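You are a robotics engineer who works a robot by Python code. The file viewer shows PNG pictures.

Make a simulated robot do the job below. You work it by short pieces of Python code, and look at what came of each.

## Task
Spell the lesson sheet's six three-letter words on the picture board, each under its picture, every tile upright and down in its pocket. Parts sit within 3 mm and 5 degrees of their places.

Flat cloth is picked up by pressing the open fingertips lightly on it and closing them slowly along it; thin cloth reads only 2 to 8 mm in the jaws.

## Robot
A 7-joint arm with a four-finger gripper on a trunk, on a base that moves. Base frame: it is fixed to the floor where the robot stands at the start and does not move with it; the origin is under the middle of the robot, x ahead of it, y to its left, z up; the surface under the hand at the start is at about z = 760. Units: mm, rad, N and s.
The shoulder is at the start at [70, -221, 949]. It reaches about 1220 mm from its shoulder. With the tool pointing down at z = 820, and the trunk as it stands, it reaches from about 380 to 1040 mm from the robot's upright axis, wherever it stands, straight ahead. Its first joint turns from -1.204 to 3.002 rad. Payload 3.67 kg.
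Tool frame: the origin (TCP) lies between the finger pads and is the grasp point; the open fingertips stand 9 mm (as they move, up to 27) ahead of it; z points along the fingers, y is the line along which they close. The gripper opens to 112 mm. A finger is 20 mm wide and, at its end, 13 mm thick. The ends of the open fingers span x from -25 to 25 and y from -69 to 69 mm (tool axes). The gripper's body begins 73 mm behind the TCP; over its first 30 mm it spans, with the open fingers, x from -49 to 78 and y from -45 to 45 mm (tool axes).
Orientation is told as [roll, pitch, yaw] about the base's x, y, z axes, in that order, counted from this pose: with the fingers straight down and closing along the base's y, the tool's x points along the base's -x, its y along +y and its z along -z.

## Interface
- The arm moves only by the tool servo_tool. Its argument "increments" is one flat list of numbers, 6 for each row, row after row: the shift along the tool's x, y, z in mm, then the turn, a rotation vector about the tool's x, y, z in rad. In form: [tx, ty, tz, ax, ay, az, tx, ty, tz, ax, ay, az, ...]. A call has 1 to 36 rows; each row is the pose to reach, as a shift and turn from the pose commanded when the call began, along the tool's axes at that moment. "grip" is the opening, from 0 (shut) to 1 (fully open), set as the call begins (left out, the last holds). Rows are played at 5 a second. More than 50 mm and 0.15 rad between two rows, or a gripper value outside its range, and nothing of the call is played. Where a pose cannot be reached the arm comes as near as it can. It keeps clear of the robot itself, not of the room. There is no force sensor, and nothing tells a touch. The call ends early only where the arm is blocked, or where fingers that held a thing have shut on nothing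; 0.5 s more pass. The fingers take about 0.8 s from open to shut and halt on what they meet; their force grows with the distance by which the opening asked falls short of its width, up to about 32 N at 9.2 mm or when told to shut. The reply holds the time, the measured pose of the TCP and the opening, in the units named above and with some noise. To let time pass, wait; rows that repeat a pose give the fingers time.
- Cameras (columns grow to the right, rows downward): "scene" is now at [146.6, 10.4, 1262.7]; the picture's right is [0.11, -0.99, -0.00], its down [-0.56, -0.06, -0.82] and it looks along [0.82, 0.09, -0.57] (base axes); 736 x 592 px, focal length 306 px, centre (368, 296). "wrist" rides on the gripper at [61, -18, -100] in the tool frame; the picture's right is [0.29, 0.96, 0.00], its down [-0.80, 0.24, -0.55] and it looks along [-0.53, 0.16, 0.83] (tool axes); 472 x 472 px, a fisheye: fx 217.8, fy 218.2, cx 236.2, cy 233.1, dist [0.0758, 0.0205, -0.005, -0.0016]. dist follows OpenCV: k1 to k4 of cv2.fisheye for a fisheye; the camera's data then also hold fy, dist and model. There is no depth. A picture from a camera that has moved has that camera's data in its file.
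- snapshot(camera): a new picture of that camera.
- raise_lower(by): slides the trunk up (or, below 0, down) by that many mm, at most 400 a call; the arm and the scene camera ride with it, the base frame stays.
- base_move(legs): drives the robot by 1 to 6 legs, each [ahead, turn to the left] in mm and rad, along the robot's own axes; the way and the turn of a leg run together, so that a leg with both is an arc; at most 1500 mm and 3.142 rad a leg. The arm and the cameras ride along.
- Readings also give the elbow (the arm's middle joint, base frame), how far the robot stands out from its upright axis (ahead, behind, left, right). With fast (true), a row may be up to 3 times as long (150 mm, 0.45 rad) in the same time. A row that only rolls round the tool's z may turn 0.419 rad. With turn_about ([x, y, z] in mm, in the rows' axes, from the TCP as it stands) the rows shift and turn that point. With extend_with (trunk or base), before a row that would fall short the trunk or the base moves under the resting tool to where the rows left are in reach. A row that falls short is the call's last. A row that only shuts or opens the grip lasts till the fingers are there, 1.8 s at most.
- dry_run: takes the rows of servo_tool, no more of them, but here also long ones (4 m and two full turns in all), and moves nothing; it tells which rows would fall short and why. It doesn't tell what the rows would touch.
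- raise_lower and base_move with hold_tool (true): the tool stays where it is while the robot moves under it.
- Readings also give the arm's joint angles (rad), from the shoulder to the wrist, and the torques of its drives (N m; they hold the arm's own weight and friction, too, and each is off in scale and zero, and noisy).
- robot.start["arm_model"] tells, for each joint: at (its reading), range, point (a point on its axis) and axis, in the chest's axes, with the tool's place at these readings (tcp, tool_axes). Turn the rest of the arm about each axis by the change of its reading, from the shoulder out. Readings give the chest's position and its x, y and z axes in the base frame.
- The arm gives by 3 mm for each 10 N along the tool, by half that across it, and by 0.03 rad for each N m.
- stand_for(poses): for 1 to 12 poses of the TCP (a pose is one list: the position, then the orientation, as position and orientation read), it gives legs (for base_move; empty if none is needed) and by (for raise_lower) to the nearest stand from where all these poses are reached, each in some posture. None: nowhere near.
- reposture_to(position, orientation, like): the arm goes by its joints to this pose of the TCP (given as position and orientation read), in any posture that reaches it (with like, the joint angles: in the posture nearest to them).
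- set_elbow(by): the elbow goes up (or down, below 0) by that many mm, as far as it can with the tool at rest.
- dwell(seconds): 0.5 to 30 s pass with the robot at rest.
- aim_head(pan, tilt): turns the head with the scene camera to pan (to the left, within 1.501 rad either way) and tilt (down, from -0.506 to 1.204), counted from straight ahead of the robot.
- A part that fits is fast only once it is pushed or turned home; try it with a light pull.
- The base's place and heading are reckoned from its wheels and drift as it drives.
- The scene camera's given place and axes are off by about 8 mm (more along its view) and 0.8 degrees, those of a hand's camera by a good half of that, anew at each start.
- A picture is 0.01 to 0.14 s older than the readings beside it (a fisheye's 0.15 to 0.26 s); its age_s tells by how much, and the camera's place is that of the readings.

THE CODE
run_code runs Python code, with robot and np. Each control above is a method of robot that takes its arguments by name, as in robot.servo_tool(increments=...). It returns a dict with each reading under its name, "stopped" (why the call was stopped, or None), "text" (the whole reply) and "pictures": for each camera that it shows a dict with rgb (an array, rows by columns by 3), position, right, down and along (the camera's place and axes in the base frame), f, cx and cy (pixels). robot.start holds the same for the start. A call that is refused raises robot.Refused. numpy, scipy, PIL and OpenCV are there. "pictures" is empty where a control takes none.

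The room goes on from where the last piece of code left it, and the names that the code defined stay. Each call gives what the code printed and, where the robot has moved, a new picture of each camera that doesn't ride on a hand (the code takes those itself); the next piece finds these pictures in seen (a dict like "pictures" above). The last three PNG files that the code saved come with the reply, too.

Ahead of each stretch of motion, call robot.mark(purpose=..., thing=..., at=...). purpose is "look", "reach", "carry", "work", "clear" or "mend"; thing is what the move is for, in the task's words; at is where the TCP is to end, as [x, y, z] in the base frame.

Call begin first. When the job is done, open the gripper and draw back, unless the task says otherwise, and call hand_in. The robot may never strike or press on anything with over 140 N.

Request:
begin()

```text
The code runs in /workdir/runs/start0.
clock: 0.0
position: [635.6, -21.4, 974.1]
orientation: [-0.001, 0.001, -0.001]
width: 112.1
joint angles: [2.843, -0.023, 0.386, 1.883, -0.11, -0.977, 0.438]
joint torques: [28.08, 10.22, 2.66, -18.34, -0.61, 0.24, -0.2]
elbow: [254.7, -196.6, 1434.9]
trunk travel left (down, up): [-397.0, 443.0]
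robot x, y, heading: [0.9, 1.0, -0.003]
stands out: [702.0, 280.0, 300.0, 300.0]
chest position: [-0.2, -0.0, 948.9]
chest axes: [[1.0, 0.0, -0.0001], [0.0, 1.0, 0.0002], [0.0001, -0.0002, 1.0]]
head pan, tilt: [0.11, 0.602]
at 0 s; pictures: scene
```

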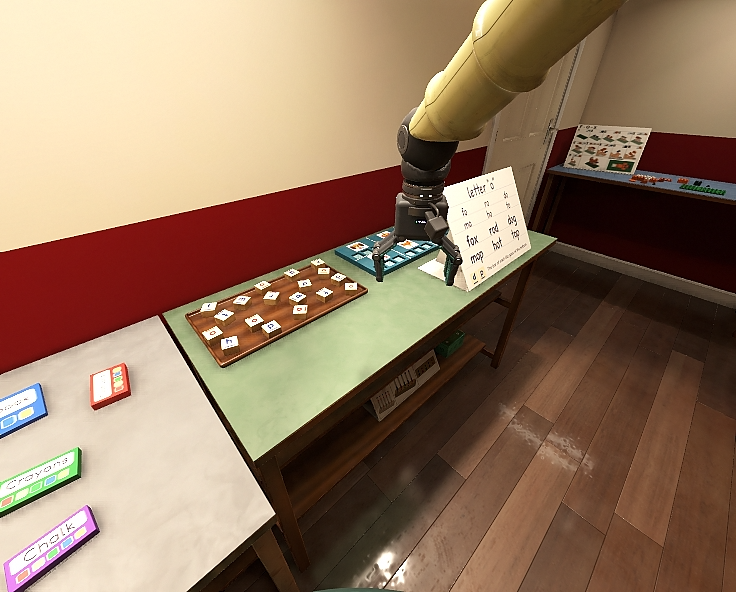

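```python
from PIL import Image
import cv2, json
s=robot.start
print({k:v for k,v in s.items() if k not in('pictures',)})
a=robot.snapshot(camera='scene'); b=robot.snapshot(camera='wrist')
P=a['pictures']['scene']; W=b['pictures']['wrist']
print({k:v for k,v in P.items() if k!='rgb'});print({k:v for k,v in W.items() if k!='rgb'})
Image.fromarray(P['rgb'][150:380,160:570]).resize((1640,920),Image.LANCZOS).save('s.png')
Image.fromarray(W['rgb']).resize((1180,1180),Image.LANCZOS).save('w.png')
```

```text
{'stopped': None, 'text': 'clock: 0.0\nposition: [635.6, -21.4, 974.1]\norientation: [-0.001, 0.001, -0.001]\nwidth: 112.1\njoint angles: [2.843, -0.023, 0.386, 1.883, -0.11, -0.977, 0.438]\njoint torques: [28.08, 10.22, 2.66, -18.34, -0.61, 0.24, -0.2]\nelbow: [254.7, -196.6, 1434.9]\ntrunk travel left (down, up): [-397.0, 443.0]\nrobot x, y, heading: [0.9, 1.0, -0.003]\nstands out: [702.0, 280.0, 300.0, 300.0]\nchest position: [-0.2, -0.0, 948.9]\nchest axes: [[1.0, 0.0, -0.0001], [0.0, 1.0, 0.0002], [0.0001, -0.0002, 1.0]]\nhead pan, tilt: [0.11, 0.602]', 'clock': 0.0, 'position': [635.6, -21.4, 974.1], 'orientation': [-0.001, 0.001, -0.001], 'width': 112.1, 'joint angles': [2.843, -0.023, 0.386, 1.883, -0.11, -0.977, 0.438], 'joint torques': [28.08, 10.22, 2.66, -18.34, -0.61, 0.24, -0.2], 'elbow': [254.7, -196.6, 1434.9], 'trunk travel left (down, up)': [-397.0, 443.0], 'robot x, y, heading': [0.9, 1.0, -0.003], 'stands out': [702.0, 280.0, 300.0, 300.0], 'chest position': [-0.2, -0.0, 948.9], 'chest axes': [[1.0, 0.0, -0.0001], [0.0, 1.0, 0.0002], [0.0001, -0.0002, 1.0]], 'head pan, tilt': [0.11, 0.602], 'arm_model': {'at': [2.84384, -0.02199, 0.38624, 1.88286, -0.11013, -0.97669, 0.4379], 'range': [[-1.15192, 2.96706], [-0.40143, 2.56563], [-2.56563, 2.56563], [0.03491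, 2.51327], [-2.86234, 2.86234], [-2.00713, 2.00713], [-3.00197, 3.00197]], 'point': [[69.9, -136.0, 0.1], [69.9, -221.3, 0.1], [115.6, -217.8, 149.2], [254.6, -196.0, 486.9], [390.0, -137.0, 431.1], [635.0, -22.2, 248.4], [635.0, -22.2, 193.4]], 'axis': [[0.0, -1.0, 0.0002], [0.956, -0.0001, -0.2933], [0.2932, 0.0221, 0.9558], [-0.3662, 0.9261, 0.0909], [0.7504, 0.3516, -0.5597], [0.4244, -0.9055, 0.0001], [0.0002, -0.0001, -1.0]], 'slides': [False, False, False, False, False, False, False], 'tcp': [635.0, -22.3, 26.9], 'tool_axes': [[-1.0, -0.0004, -0.0002], [-0.0004, 1.0, -0.0001], [0.0002, -0.0001, -1.0]]}}
{'position': array([ 146.6,   10.4, 1262.7]), 'right': array([ 1.098e-01, -9.940e-01, -2.000e-04]), 'down': array([-0.5625, -0.0619, -0.8245]), 'along': array([ 0.8195,  0.0906, -0.5659]), 'f': 306.1, 'cx': 368.0, 'cy': 296.0, 'age_s': 0.12}
{'position': array([ 574.9,  -40. , 1075.5]), 'right': array([-2.898e-01,  9.571e-01,  7.000e-04]), 'down': array([0.7972, 0.2409, 0.5536]), 'along': array([ 0.5297,  0.1611, -0.8327]), 'f': 217.8, 'cx': 236.2, 'cy': 233.1, 'fy': 218.2, 'dist': array([ 0.0758,  0.0205, -0.005 , -0.0016]), 'model': 'fisheye', 'age_s': 0.177}
at 0 s; pictures: s.png, w.png
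```

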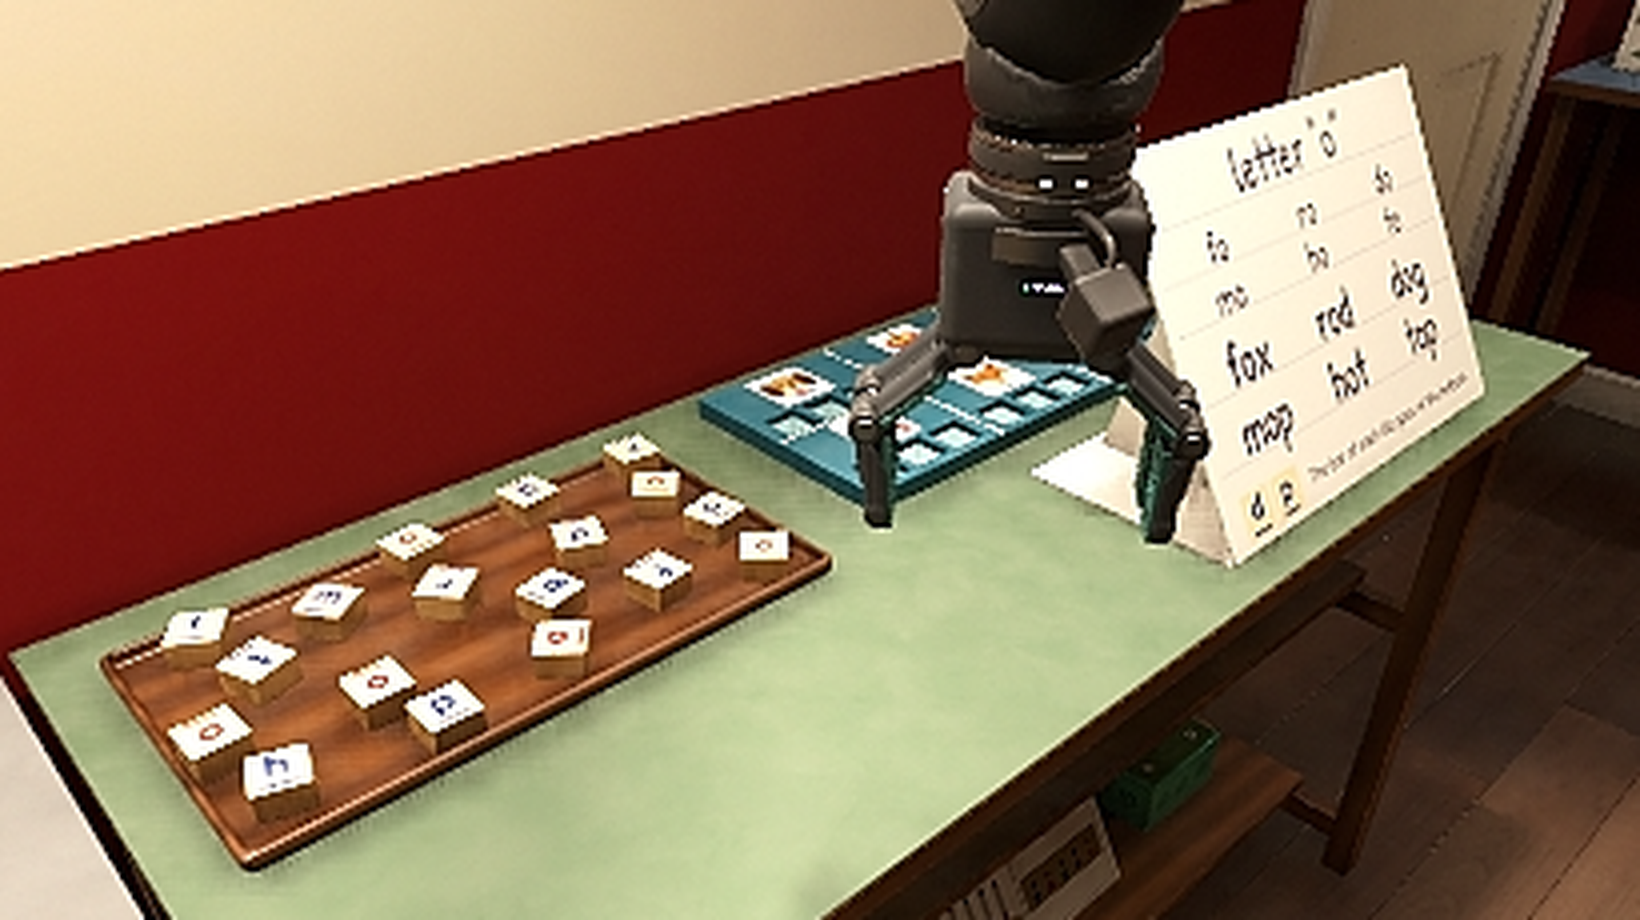

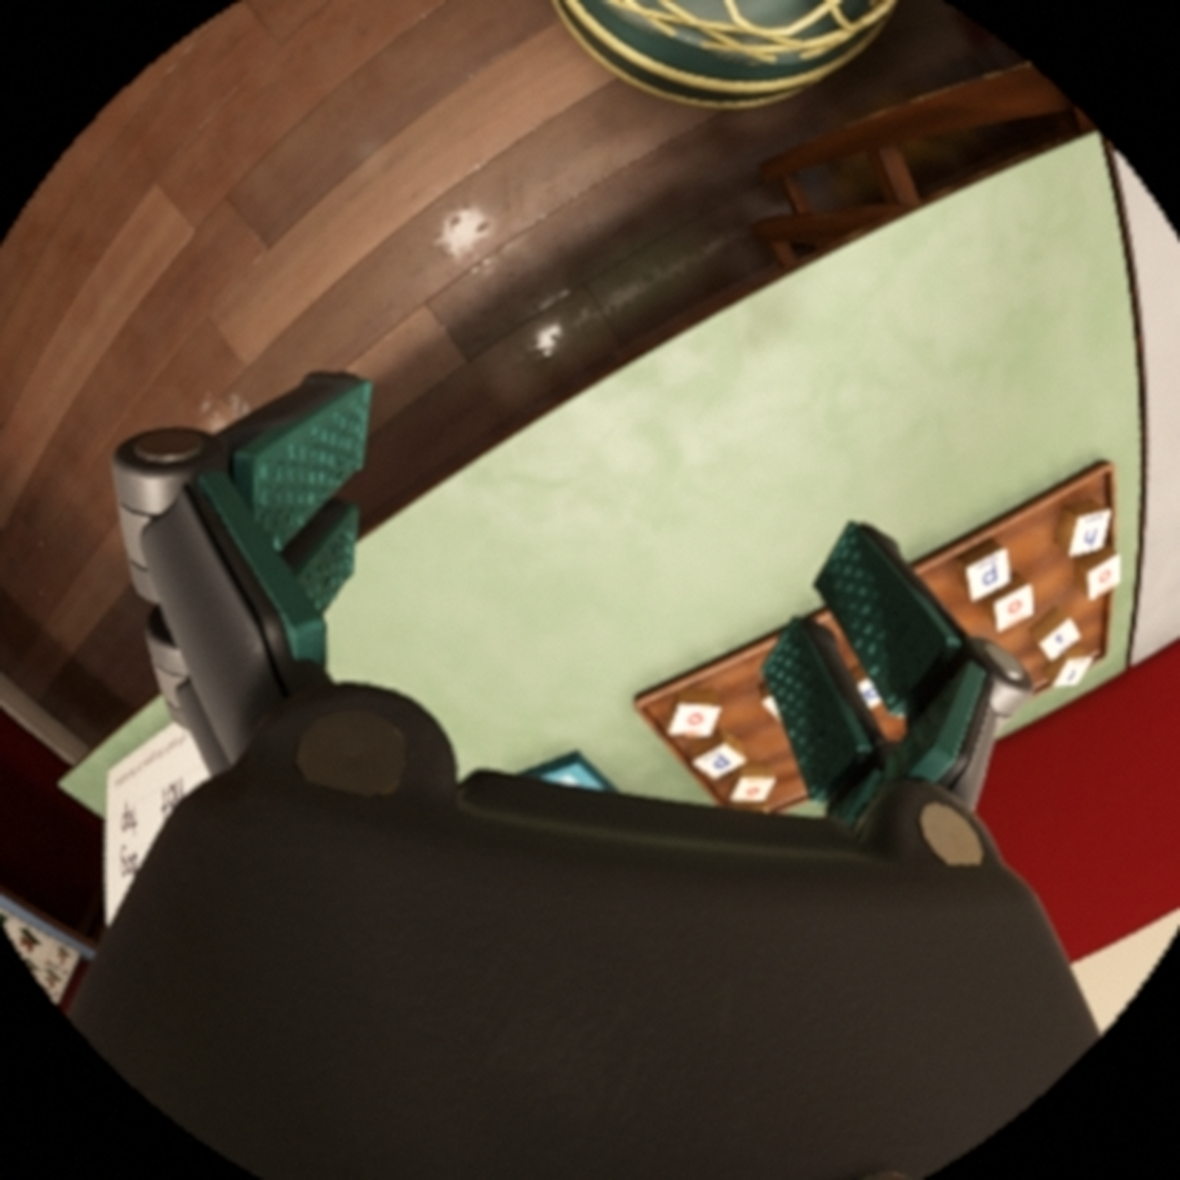

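```python
def ray(C,u,v):
    u=np.asarray(u,float);v=np.asarray(v,float)
    if C.get('model')=='fisheye':
        x=(u-C['cx'])/C['f'];y=(v-C['cy'])/C['fy'];td=np.hypot(x,y);k=C['dist'];t=td.copy()
        for i in range(10):
            t2=t*t;t=t-(t*(1+k[0]*t2+k[1]*t2**2+k[2]*t2**3+k[3]*t2**4)-td)/(1+3*k[0]*t2+5*k[1]*t2**2+7*k[2]*t2**3+9*k[3]*t2**4)
        s=np.sin(t)/np.maximum(td,1e-9);x=x*s;y=y*s;z=np.cos(t)
    else:
        x=(u-C['cx'])/C['f'];y=(v-C['cy'])/C['f'];z=np.ones_like(x)
    d=x[...,None]*C['right']+y[...,None]*C['down']+z[...,None]*C['along']
    return d/np.linalg.norm(d,axis=-1,keepdims=True)
def hit(C,u,v,z):
    d=ray(C,u,v);p=np.array(C['position']);return p+d*((z-p[2])/d[...,2])[...,None]
def proj(C,X):
    d=np.asarray(X,float)-C['position'];x=d@C['right'];y=d@C['down'];z=d@C['along']
    if C.get('model')=='fisheye':
        r=np.hypot(x,y);t=np.arctan2(r,z);k=C['dist'];t2=t*t
        td=t*(1+k[0]*t2+k[1]*t2**2+k[2]*t2**3+k[3]*t2**4)/np.maximum(r,1e-9)
        return np.stack([C['cx']+C['f']*x*td,C['cy']+C['fy']*y*td],-1)
    z=np.maximum(z,1e-3)
    return np.stack([C['cx']+C['f']*x/z,C['cy']+C['f']*y/z],-1)
np.set_printoptions(precision=1,suppress=True,linewidth=150)
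def cs(u,v): return 160+(u+.5)/4-.5,150+(v+.5)/4-.5
for n,(u,v,z) in dict(tray_fl=(250,862,772),tray_fr=(830,560,772),tray_bl=(102,660,772),tray_br=(650,440,772),board_fl=(868,500,778),board_bl=(700,400,778),board_f=(1110,380,778),sheet_fl=(1232,567,760),sheet_fr=(1485,395,760),sheet_bl=(1032,472,760),t_bl=(8,655,760),t_fr=(1590,355,760),t_br=(1478,322,760)).items():
    print(n,hit(P,*cs(u,v),z))
print('t_fl',hit(P,253,460,760))
Image.fromarray(P['rgb'][160:300,410:550]).resize((1120,1120),Image.BICUBIC).save('s.png')
```

```text
tray_fl [564.3 369.5 772. ]
tray_fr [889.6  95.1 772. ]
tray_bl [719.9 552.7 772. ]
tray_br [1058.9  269.4  772. ]
board_fl [968.4  74.2 778. ]
board_bl [1127.9  239.4  778. ]
board_f [1210.7 -129.6  778. ]
sheet_fl [ 931.1 -200.3  760. ]
sheet_fr [1255.3 -481.9  760. ]
sheet_bl [1060.   -56.2  760. ]
t_bl [732.2 631.8 760. ]
t_fr [1362. -616.  760.]
t_br [1438.2 -532.1  760. ]
t_fl [384.5 225.4 760. ]
at 0 s; pictures: s.png
```

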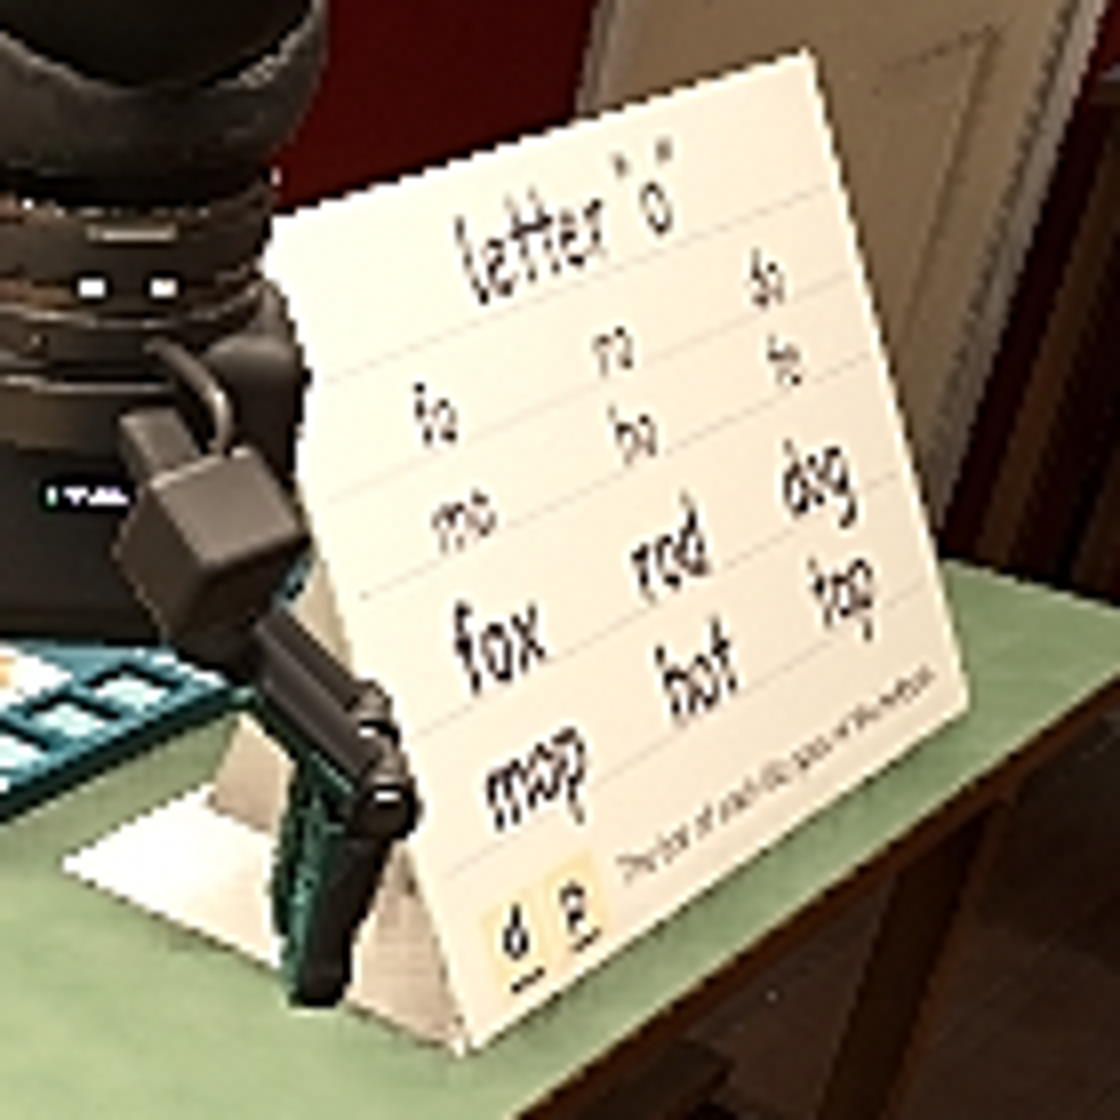

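```python
from scipy.spatial.transform import Rotation as Rot
from PIL import ImageDraw
TA=np.deg2rad(-40.7); TO=np.array([384.5,225.4,0]); U=np.array([np.cos(TA),np.sin(TA),0]); V=np.array([-np.sin(TA),np.cos(TA),0]); Z=np.array([0,0,1.])
def t2b(u,v,z): return TO+np.asarray(u,float)[...,None]*U+np.asarray(v,float)[...,None]*V+np.asarray(z,float)[...,None]*Z
def b2t(p): p=np.asarray(p,float)-TO; return np.stack([p@U,p@V,p@Z],-1)
def snap(cam,n=4):
    L=[robot.snapshot(camera=cam) for i in range(n)]
    C=dict(L[-1]['pictures'][cam]); C['rgb']=np.mean([l['pictures'][cam]['rgb'].astype(np.float32) for l in L],0)
    for k in('position','right','down','along'): C[k]=np.mean([l['pictures'][cam][k] for l in L],0)
    C['L']=[{k:v for k,v in l.items() if k!='pictures'} for l in L]
    return C
def ortho(C,u0,u1,v0,v1,z,s=3):
    uu,vv=np.meshgrid(u0+np.arange(int((u1-u0)*s))/s,v1-np.arange(int((v1-v0)*s))/s)
    q=proj(C,t2b(uu,vv,np.full_like(uu,z))).astype(np.float32)
    return cv2.remap(C['rgb'].astype(np.float32),q[...,0],q[...,1],cv2.INTER_CUBIC)
def save(a,n): Image.fromarray(np.clip(a,0,255).astype(np.uint8)).save(n)
S0=snap('scene',4); W0=snap('wrist',4)
print(S0['L'][0]); print(W0['L'][-1])
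d=ray(P,510.2,165.6); p=P['position']; t=(1121-b2t(p)[0])/(d@U); print('sheet top right',b2t(p+d*t))
save(ortho(S0,-150,1350,-150,650,778,1.2),'o.png')
print(b2t(hit(P,277,515,760)))
```

```text
{'stopped': None, 'text': 'taken', 'taken': ''}
{'stopped': None, 'text': 'taken', 'taken': ''}
sheet top right [1121.   185.4 1028.9]
[-10.3 -96.4 760. ]
at 0 s; pictures: o.png
```

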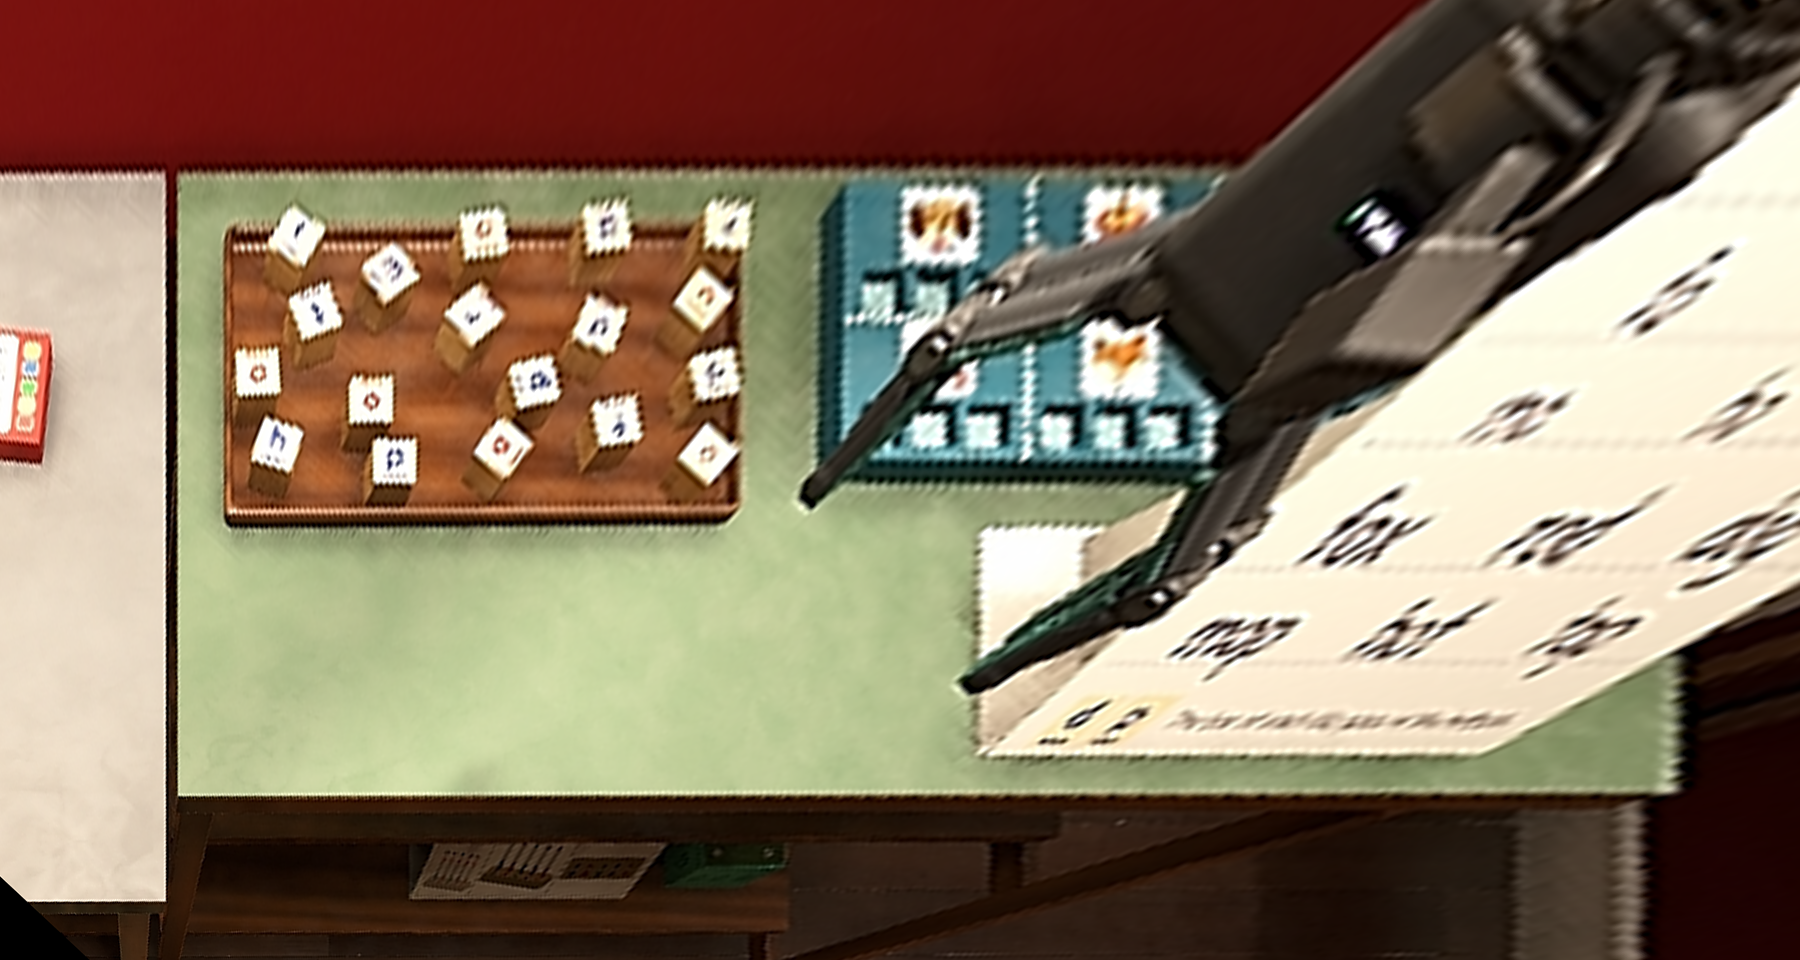

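```python
d=ray(P,443.3,186.8); p=P['position']; t=(692-b2t(p)[0])/(d@U); print('sheet top left',b2t(p+d*t))
for z in(100,200,300,400,500): print(z,hit(P,362,588,z),hit(W0,295,42,z),hit(W0,222,1,z),hit(W0,358,1,z))
print(robot.dry_run(increments=[0,0,50,0,0,0]))
poses=[list(t2b(u,v,800))+[0,0,TA] for u,v in[(60,280),(70,450),(980,290),(980,410),(450,280)]]
print(robot.stand_for(poses=poses))
print(t2b(280,-390,0))
```

```text
sheet top left [ 692.   166.9 1036.5]
100 [388.   54.3 100. ] [267.9 109.1 100. ] [ 202.5 -208.1  100. ] [-15.1 293.1 100. ]
200 [367.2  50.5 200. ] [299.4  93.8 200. ] [ 240.7 -190.9  200. ] [ 45.4 259.  200. ]
300 [346.5  46.7 300. ] [330.8  78.5 300. ] [ 278.9 -173.6  300. ] [105.9 224.8 300. ]
400 [325.7  43.  400. ] [362.3  63.2 400. ] [ 317.  -156.4  400. ] [166.3 190.7 400. ]
500 [304.9  39.2 500. ] [393.8  48.  500. ] [ 355.2 -139.2  500. ] [226.8 156.5 500. ]
{'stopped': None, 'text': 'every row is in reach', 'every row is in reach': '', 'pictures': {}}
{'stopped': None, 'text': 'legs: [[0.0, -0.166], [456.2, 0.0], [0.0, 0.689]]\nby: 100.0', 'legs': [[0.0, -0.166], [456.2, 0.0], [0.0, 0.689]], 'by': 100.0, 'pictures': {}}
[ 342.5 -252.9    0. ]
at 0 s; pictures: scene
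```

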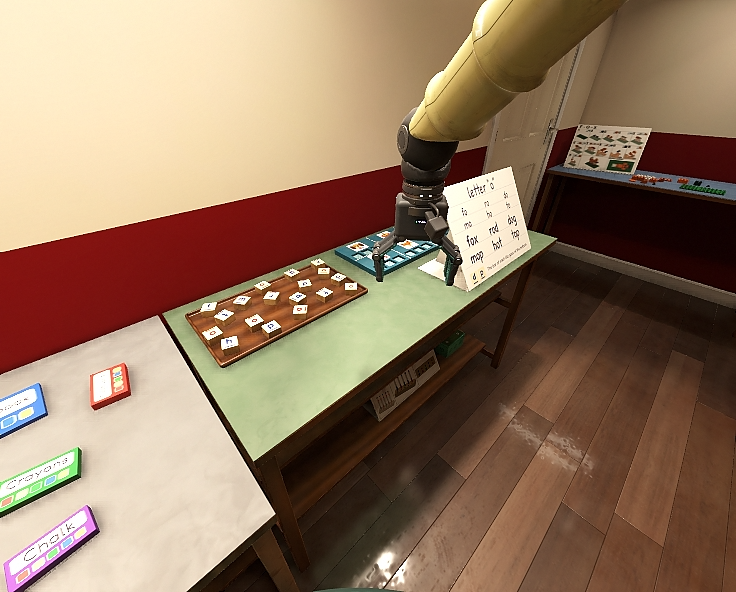

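```python
robot.mark(purpose='reach',thing='letter tiles on the tray',at=[float(x) for x in t2b(311,235,1354)])
r=robot.raise_lower(by=380); print(r['text'])
r=robot.base_move(legs=[[0,-0.665],[435,0],[0,1.525]]); print(r['text'])
```

```text
clock: 4.9
position: [635.8, -22.8, 1354.9]
orientation: [-0.001, 0.001, -0.001]
width: 112.1
joint angles: [2.841, -0.023, 0.386, 1.883, -0.11, -0.974, 0.436]
joint torques: [27.68, 9.66, 2.83, -18.62, -0.55, 0.02, -0.34]
elbow: [255.0, -197.2, 1815.8]
trunk travel left (down, up): [-777.0, 63.0]
robot x, y, heading: [0.9, 1.0, -0.003]
stands out: [702.0, 280.0, 300.0, 300.0]
chest position: [0.1, 0.0, 1328.9]
chest axes: [[1.0, 0.0, 0.0], [0.0, 1.0, 0.0002], [0.0, -0.0002, 1.0]]
head pan, tilt: [0.11, 0.6]
clock: 13.2
position: [754.6, 223.2, 1355.8]
orientation: [0.001, 0.0, 0.896]
width: 112.1
joint angles: [2.845, -0.023, 0.386, 1.881, -0.108, -0.979, 0.436]
joint torques: [27.02, 10.25, 2.16, -18.09, -0.47, 0.38, -0.16]
elbow: [653.1, -185.4, 1814.2]
trunk travel left (down, up): [-777.0, 63.0]
robot x, y, heading: [339.2, -257.7, 0.896]
stands out: [702.0, 280.0, 300.0, 300.0]
chest position: [341.4, -259.7, 1328.8]
chest axes: [[0.6243, 0.7812, 0.0], [-0.7812, 0.6243, 0.0005], [0.0004, -0.0003, 1.0]]
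head pan, tilt: [0.11, 0.602]
at 13 s; pictures: scene
```

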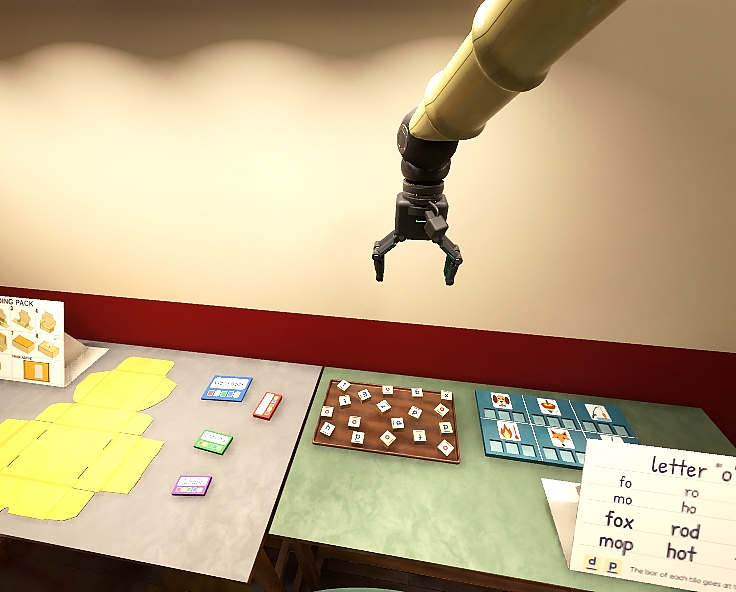

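```python
S1=snap('scene',6); W1=snap('wrist',6)
save(cv2.resize(S1['rgb'][365:480,305:645],None,fx=5.5,fy=5.5,interpolation=cv2.INTER_CUBIC),'s.png')
save(ortho(S1,0,1060,180,560,785,1.8),'o.png')
save(cv2.resize(W1['rgb'],None,fx=2,fy=2,interpolation=cv2.INTER_CUBIC),'w.png')
```

```text
at 13 s; pictures: s.png, o.png, w.png
```

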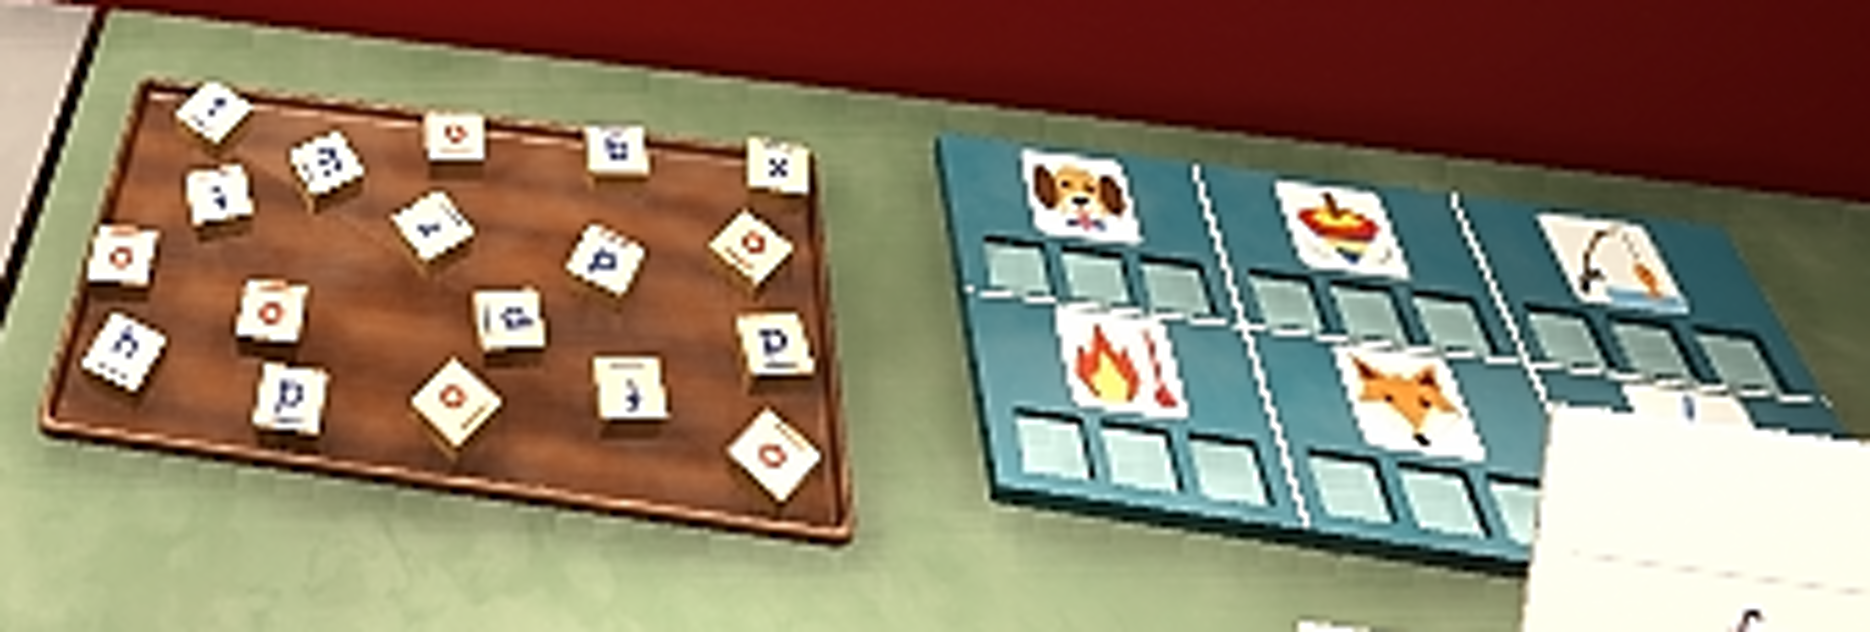

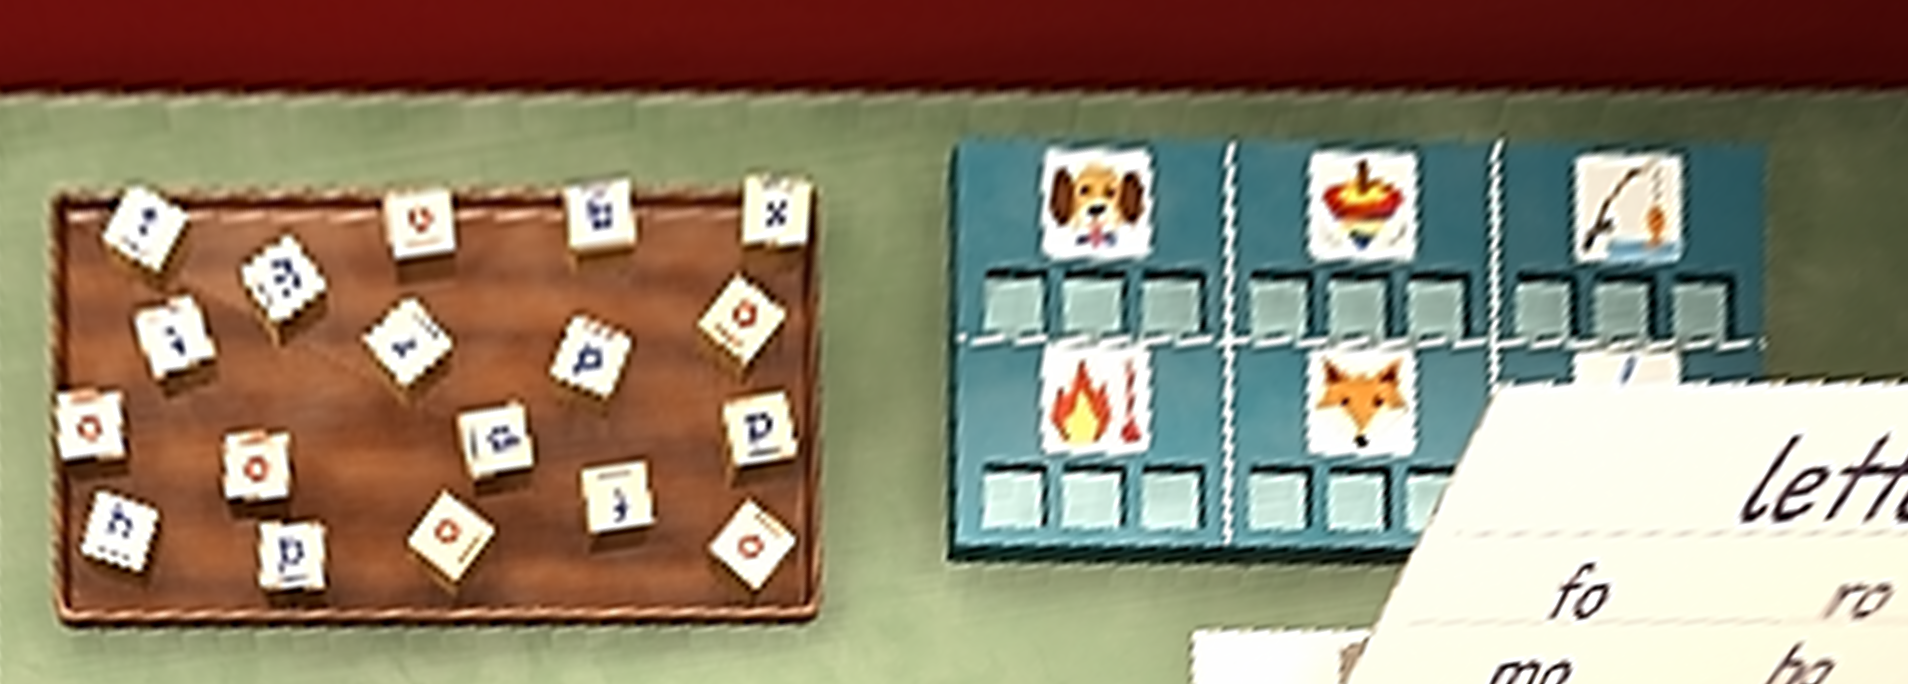

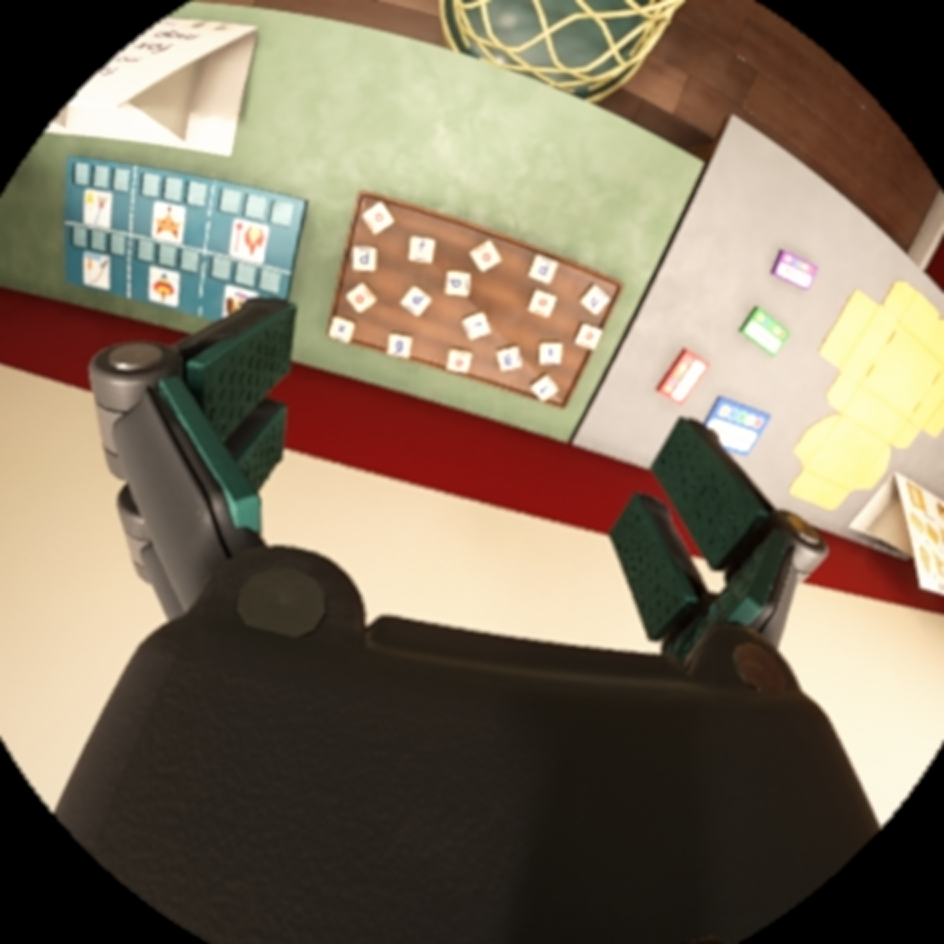

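```python
R0=np.diag([-1.,1,-1])
def rpy2R(o): return Rot.from_euler('xyz',o).as_matrix()@R0
def R2rpy(R): return Rot.from_matrix(R@R0).as_euler('xyz')
last=r
Rt=rpy2R(r['orientation']); pt=np.array(r['position'])
def camR(C): return np.stack([C['right'],C['down'],C['along']],1)
np.set_printoptions(precision=4,suppress=True)
print(Rt.T@(W1['position']-pt)); print((Rt.T@camR(W1)).T)
Rs=rpy2R(s['orientation']);print(Rs.T@(W0['position']-s['position'])); print((Rs.T@camR(W0)).T)
for i in range(4):
    c=robot.snapshot(camera='wrist')['pictures']['wrist']; print(c['position'],c['along'],c['right'])
Ct=dict(W1); Ct['position']=Rt.T@(W1['position']-pt); Ct['right'],Ct['down'],Ct['along']=(Rt.T@camR(W1)).T
def zoom(C,x0,x1,y0,y1,k,pts=[],lines=[],gamma=1):
    a=cv2.resize(C['rgb'][y0:y1,x0:x1],None,fx=k,fy=k,interpolation=cv2.INTER_CUBIC)
    a=255*(np.clip(a,0,255)/255)**gamma
    im=Image.fromarray(a.astype(np.uint8)); D=ImageDraw.Draw(im)
    f=lambda q:((q[0]-x0+.5)*k-.5,(q[1]-y0+.5)*k-.5)
    for q in pts:
        x,y=f(q); D.ellipse([x-2,y-2,x+2,y+2],fill=(255,0,255))
    for l in lines: D.line([f(q) for q in l],fill=(255,0,255),width=1)
    return np.array(im)
pts=[proj(Ct,[x,y,9]) for x in(-25,-5,5,25) for y in(-56,56,-69,69)]
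save(np.vstack([np.hstack([zoom(c,40,170,135,265,6,pts,gamma=.6),zoom(c,290,420,195,325,6,pts,gamma=.6)]) for c in (W0,W1)]),'w.png')
```

```text
[  61.0316  -19.019  -100.0191]
[[ 0.2883  0.9575 -0.0007]
 [-0.7971  0.2396 -0.5546]
 [-0.5308  0.1604  0.8322]]
[  60.7827  -18.762  -101.3206]
[[ 0.2908  0.9568 -0.0014]
 [-0.7964  0.2411 -0.5546]
 [-0.5304  0.1625  0.832 ]]
[ 731.4  163.6 1455.8] [ 0.2057  0.5152 -0.832 ] [-0.9278  0.3731  0.0017]
[ 731.4  163.6 1455.8] [ 0.2057  0.5152 -0.832 ] [-0.9278  0.3731  0.0017]
[ 731.4  163.6 1455.8] [ 0.2057  0.5152 -0.832 ] [-0.9278  0.3731  0.0017]
[ 731.4  163.6 1455.8] [ 0.2057  0.5152 -0.832 ] [-0.9278  0.3731  0.0017]
at 13 s; pictures: w.png
```

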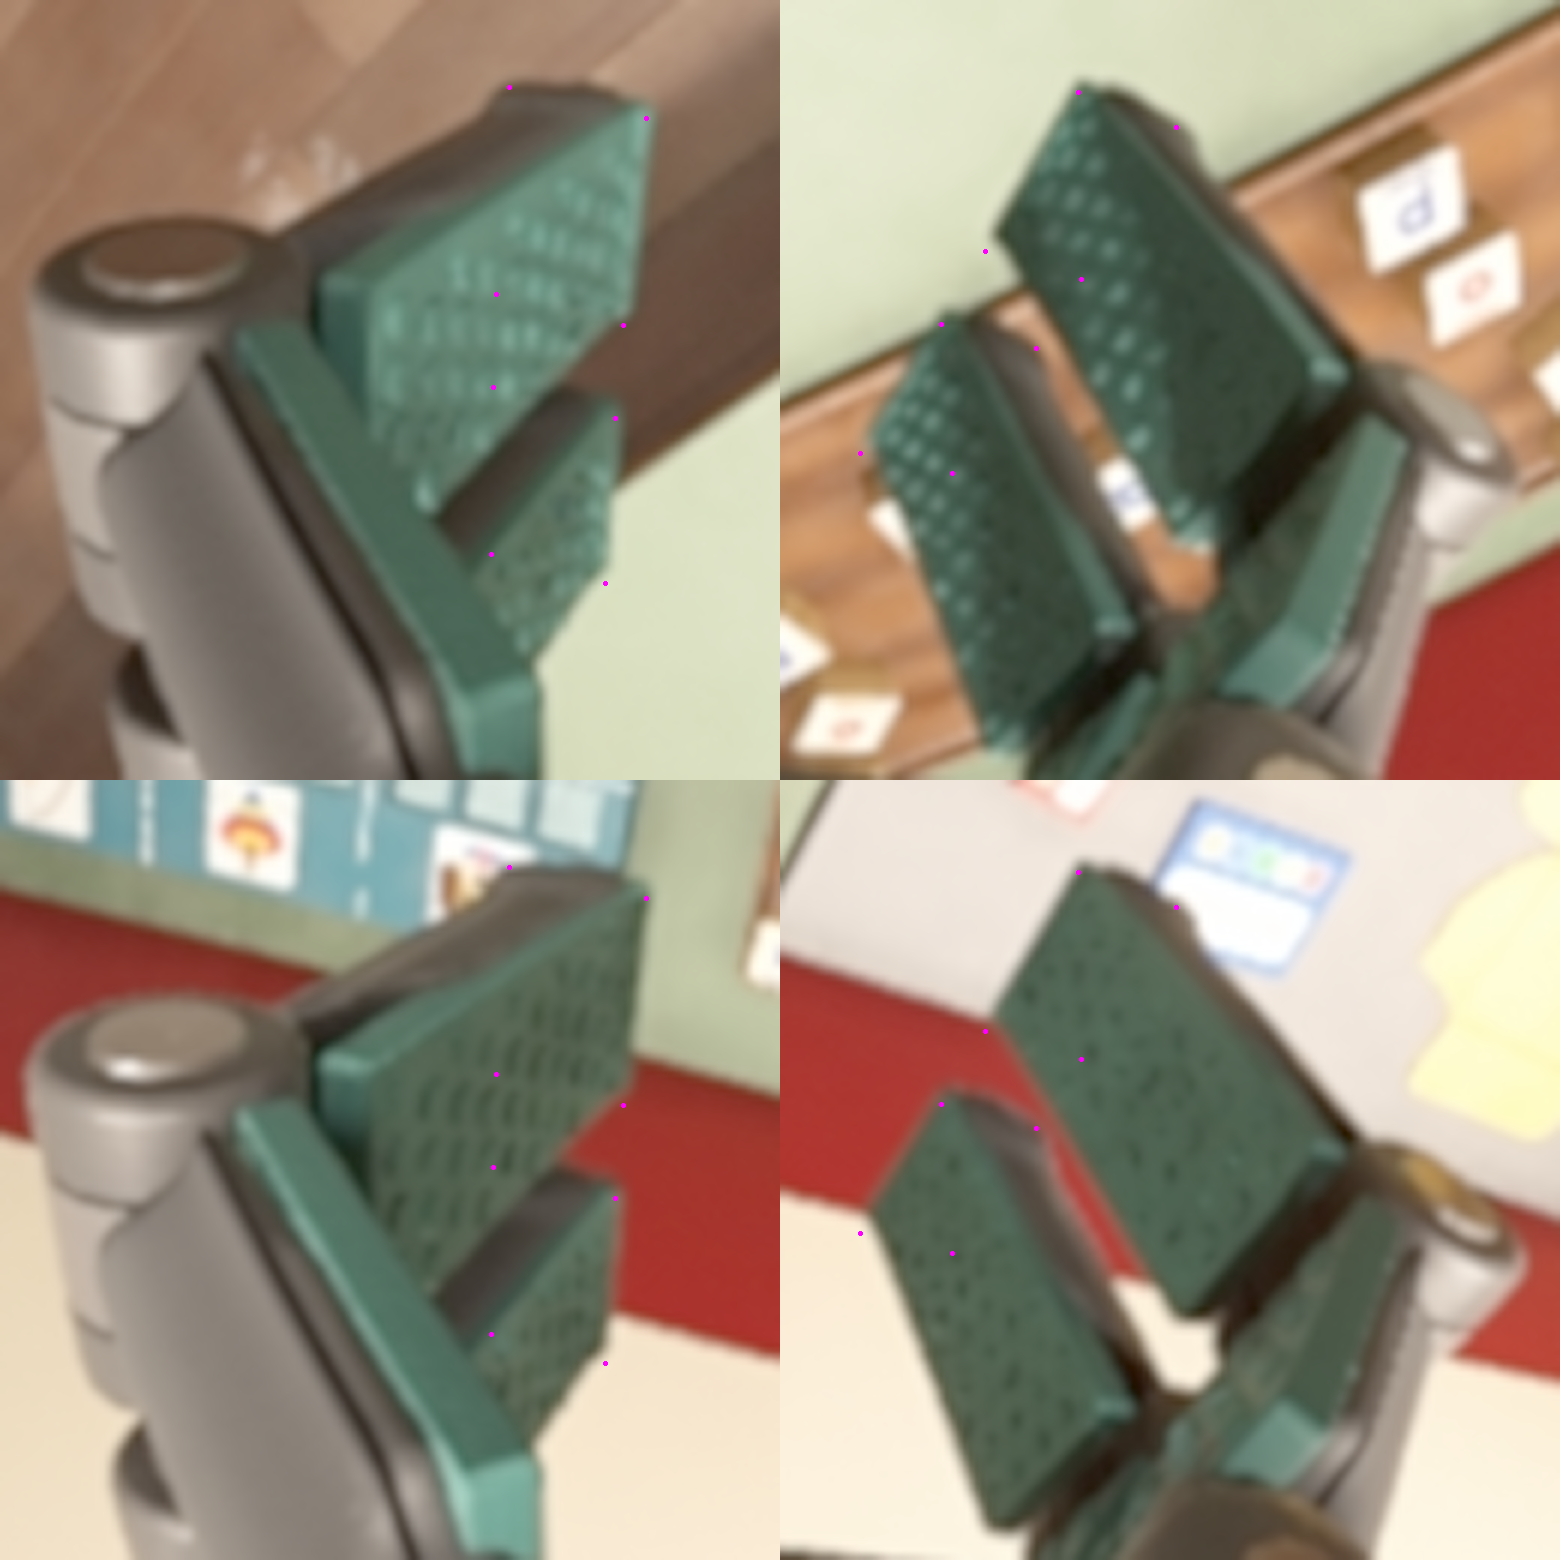

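```python
raw={1:(146,229,'t',60),2:(284,280,'m',35),3:(419,224,'o',95),4:(600,213,'g',95),5:(776,211,'x',268),6:(175,337,'t',285),7:(407,342,'r',220),8:(591,356,'d',245),9:(741,319,'o',50),10:(90,425,'o',274),11:(256,465,'o',273),12:(496,440,'d',8),13:(760,429,'p',97),14:(120,530,'h',73),15:(292,555,'p',90),16:(451,536,'o',140),17:(617,497,'f',276),18:(753,543,'o',230)}
T={k:dict(u=x/1.8,v=560-y/1.8,l=l,th=np.deg2rad(t),z=785.) for k,(x,y,l,t) in raw.items()}
def rect(c,a,x0,x1,y0,y1):
    e=np.array([np.cos(a),np.sin(a)]);n=np.array([-e[1],e[0]])
    return np.array([np.array(c)+e*x+n*y for x,y in[(x0,y0),(x1,y0),(x1,y1),(x0,y1)]])
def sep(A,B):
    best=-1e9
    for Pp,Q in((A,B),(B,A)):
        for i in range(4):
            e=Pp[(i+1)%4]-Pp[i];n=np.array([e[1],-e[0]])/np.linalg.norm(e)
            best=max(best,((Q-Pp[i])@n).min())
    return best
def room(k,side,left,op=50):
    t=T[k];a=t['th']+(np.pi/2 if side else 0);c=(t['u'],t['v'])
    F=[rect(c,a,17,op/2+14,-25,25),rect(c,a,-op/2-14,-17,-25,25)]
    return sorted((round(float(min(sep(f,rect((T[j]['u'],T[j]['v']),T[j]['th'],-18,18,-18,18)) for f in F)),1),j) for j in left if j!=k)[:3]
for k in T: print(k,T[k]['l'],round(T[k]['u']),round(T[k]['v']),room(k,0,T),room(k,1,T))
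print(b2t(r['position']))
```

```text
1 t 81 433 [(-1.1, 6), (33.4, 2), (45.9, 10)] [(-1.1, 6), (17.6, 2), (59.9, 10)]
2 m 158 404 [(5.7, 6), (15.7, 3), (23.4, 1)] [(11.3, 7), (16.7, 1), (19.7, 6)]
3 o 233 436 [(0.7, 7), (27.8, 2), (57.7, 4)] [(15.0, 2), (17.2, 7), (43.7, 4)]
4 g 333 442 [(15.1, 8), (34.6, 9), (52.4, 5)] [(29.1, 8), (34.6, 9), (38.4, 5)]
5 x 431 443 [(-3.6, 9), (52.6, 4), (52.8, 8)] [(10.4, 9), (38.6, 4), (60.2, 8)]
6 t 97 373 [(-2.3, 1), (12.2, 10), (18.6, 2)] [(-1.8, 10), (4.6, 2), (20.2, 1)]
7 r 226 370 [(3.9, 3), (24.6, 12), (26.0, 2)] [(0.4, 3), (9.7, 12), (11.8, 2)]
8 d 328 362 [(0.7, 12), (14.4, 4), (15.1, 17)] [(14.7, 12), (17.1, 9), (19.9, 17)]
9 o 412 383 [(-3.5, 5), (-0.9, 13), (14.6, 8)] [(-1.6, 13), (8.2, 5), (22.3, 8)]
10 o 50 324 [(-2.9, 14), (8.3, 6), (45.5, 1)] [(-0.6, 6), (15.7, 14), (33.5, 11)]
11 o 142 302 [(-6.9, 15), (19.0, 6), (29.3, 14)] [(7.9, 15), (15.3, 14), (29.8, 6)]
12 d 276 316 [(-1.1, 16), (4.4, 8), (5.7, 17)] [(-5.7, 16), (8.9, 8), (9.2, 7)]
13 p 422 322 [(-2.5, 9), (-2.1, 18), (40.1, 17)] [(13.0, 18), (17.4, 9), (26.1, 17)]
14 h 67 266 [(-4.0, 10), (22.5, 11), (47.7, 6)] [(4.0, 10), (14.1, 11), (34.0, 15)]
15 p 162 252 [(-7.3, 11), (38.0, 16), (48.1, 14)] [(6.1, 11), (24.0, 16), (34.1, 14)]
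16 o 251 262 [(7.0, 12), (24.4, 15), (30.9, 17)] [(-7.5, 12), (26.1, 15), (30.6, 17)]
17 f 343 284 [(15.7, 8), (19.9, 12), (22.0, 18)] [(5.9, 12), (11.2, 18), (26.0, 13)]
18 o 418 258 [(-0.5, 13), (23.9, 17), (42.1, 9)] [(0.6, 13), (9.9, 17), (48.0, 9)]
[ 282.0201  239.6737 1355.8   ]
at 13 s; pictures: none, as the robot has not moved
```

```python
RT=np.stack([U,V,Z],1)   # table axes in the base frame
az=np.deg2rad(16.87); el=np.arcsin(0.5546)
Rct0=np.stack([[np.sin(az),np.cos(az),0],[-np.cos(el)*np.cos(az),np.cos(el)*np.sin(az),-np.sin(el)],[-np.sin(el)*np.cos(az),np.sin(el)*np.sin(az),np.cos(el)]],1)
pct0=np.array([60.9,-18.45,-100.2])
def Rpsi(psi): return Rot.from_euler('z',psi).as_matrix()@R0     # in table axes
def hand(C):
    R=Rot.from_matrix(RT.T@camR(C)@Rct0.T).as_matrix(); return b2t(C['position'])-R@pct0,R
def handv(C):
    p,R=hand(C); return np.r_[p,np.rad2deg(R2rpy(R))]
cmd=dict(p=hand(W1)[0].copy(),psi=0.896-TA)
LOG=[];VIEWS=[]
def rows_for(path):
    R=Rpsi(cmd['psi']); out=[]
    for q in path:
        out+=list(R.T@(np.array(q[:3])-cmd['p']))+[0,0,-(q[3]-cmd['psi'])]
    return [float(x) for x in out]
def play(path,grip=None,verbose=True):
    global last
    kw={} if grip is None else dict(grip=float(grip))
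    r=robot.servo_tool(increments=rows_for(path),**kw); last=r
    LOG.append({k:v for k,v in r.items() if k!='pictures'})
    cmd['p']=np.array(path[-1][:3],float); cmd['psi']=float(path[-1][3])
    e=b2t(r['position'])-cmd['p']
    if verbose: print('t',r['clock'],'n',len(path),'cmd',cmd['p'].round(1),round(np.rad2deg(cmd['psi']),1),'err',e.round(1),'w',r['width'],'q',r['joint angles'],'elbow',b2t(r['elbow']).round(0),'chest z',r['chest position'][2])
    if r['stopped'] or np.abs(e).max()>8:
        print(r['text']); raise RuntimeError('move stopped or short')
    return r
def line(p,psi=None,step=42,astep=0.2,nmin=2):
    psi=cmd['psi'] if psi is None else psi
    a=np.r_[cmd['p'],cmd['psi']]; b=np.r_[p,psi]
    n=max(nmin,int(np.ceil(1.3*max(np.linalg.norm((b-a)[:3])/48,abs(b[3]-a[3])/0.145))))
    s=np.arange(1,n+1)/n; s=s-0.28*np.sin(2*np.pi*s)/(2*np.pi)
    return [a+(b-a)*x for x in s]
def view(tag,n=6):
    C=snap('wrist',n); C.pop('L'); C['tag']=tag; C['hp'],C['hR']=hand(C); C['read']={k:v for k,v in last.items() if k!='pictures'}; C['cmd']=np.r_[cmd['p'],cmd['psi']]
    C['state']={k:t.get('at','tray') for k,t in T.items()}
    VIEWS.append(C); print('view',len(VIEWS)-1,tag,handv(C).round(2)); return C
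view('high')
goal=np.array([T[17]['u'],T[17]['v'],860,np.deg2rad(186)])
print(robot.dry_run(increments=rows_for([goal,[343,284,800,np.deg2rad(186)]]))['text'])
robot.mark(purpose='reach',thing='tile f',at=[float(x) for x in t2b(343,284,802)])
r=play(line([315,264,1090],np.deg2rad(125)))
print(r['text'],r['pictures'].keys())
C=view('in1'); save(zoom(C,0,472,0,360,3),'w.png')
```

```text
view 0 high [ 282.65  239.57 1355.61    0.09    0.02   91.92]
every row is in reach
t 15.5 n 8 cmd [ 315.  264. 1090.] 125.0 err [1.5 0.9 0.2] w 112.1 q [2.447, -0.002, 0.339, 1.977, -0.421, -0.536, 0.058] elbow [ 479.   40. 1707.] chest z 1329.7
clock: 15.5
position: [797.2, 219.8, 1090.2]
orientation: [0.003, -0.002, 1.471]
width: 112.1
joint angles: [2.447, -0.002, 0.339, 1.977, -0.421, -0.536, 0.058]
joint torques: [37.59, 5.31, 3.51, -11.46, -0.49, 0.21, -0.18]
elbow: [773.2, -56.6, 1706.9]
joints allow a turn about the tool's z of: [1.396, -3.665]
trunk travel left (down, up): [-777.0, 63.0]
robot x, y, heading: [339.2, -257.7, 0.894]
stands out: [729.0, 280.0, 300.0, 300.0]
chest position: [339.8, -259.7, 1329.7]
chest axes: [[0.625, 0.7806, 0.0001], [-0.7806, 0.625, 0.0001], [0.0, -0.0002, 1.0]]
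head pan, tilt: [0.11, 0.602] dict_keys([])
view 1 in1 [ 316.3   264.39 1089.71    0.18   -0.05  124.79]
at 16 s; pictures: scene, w.png
```

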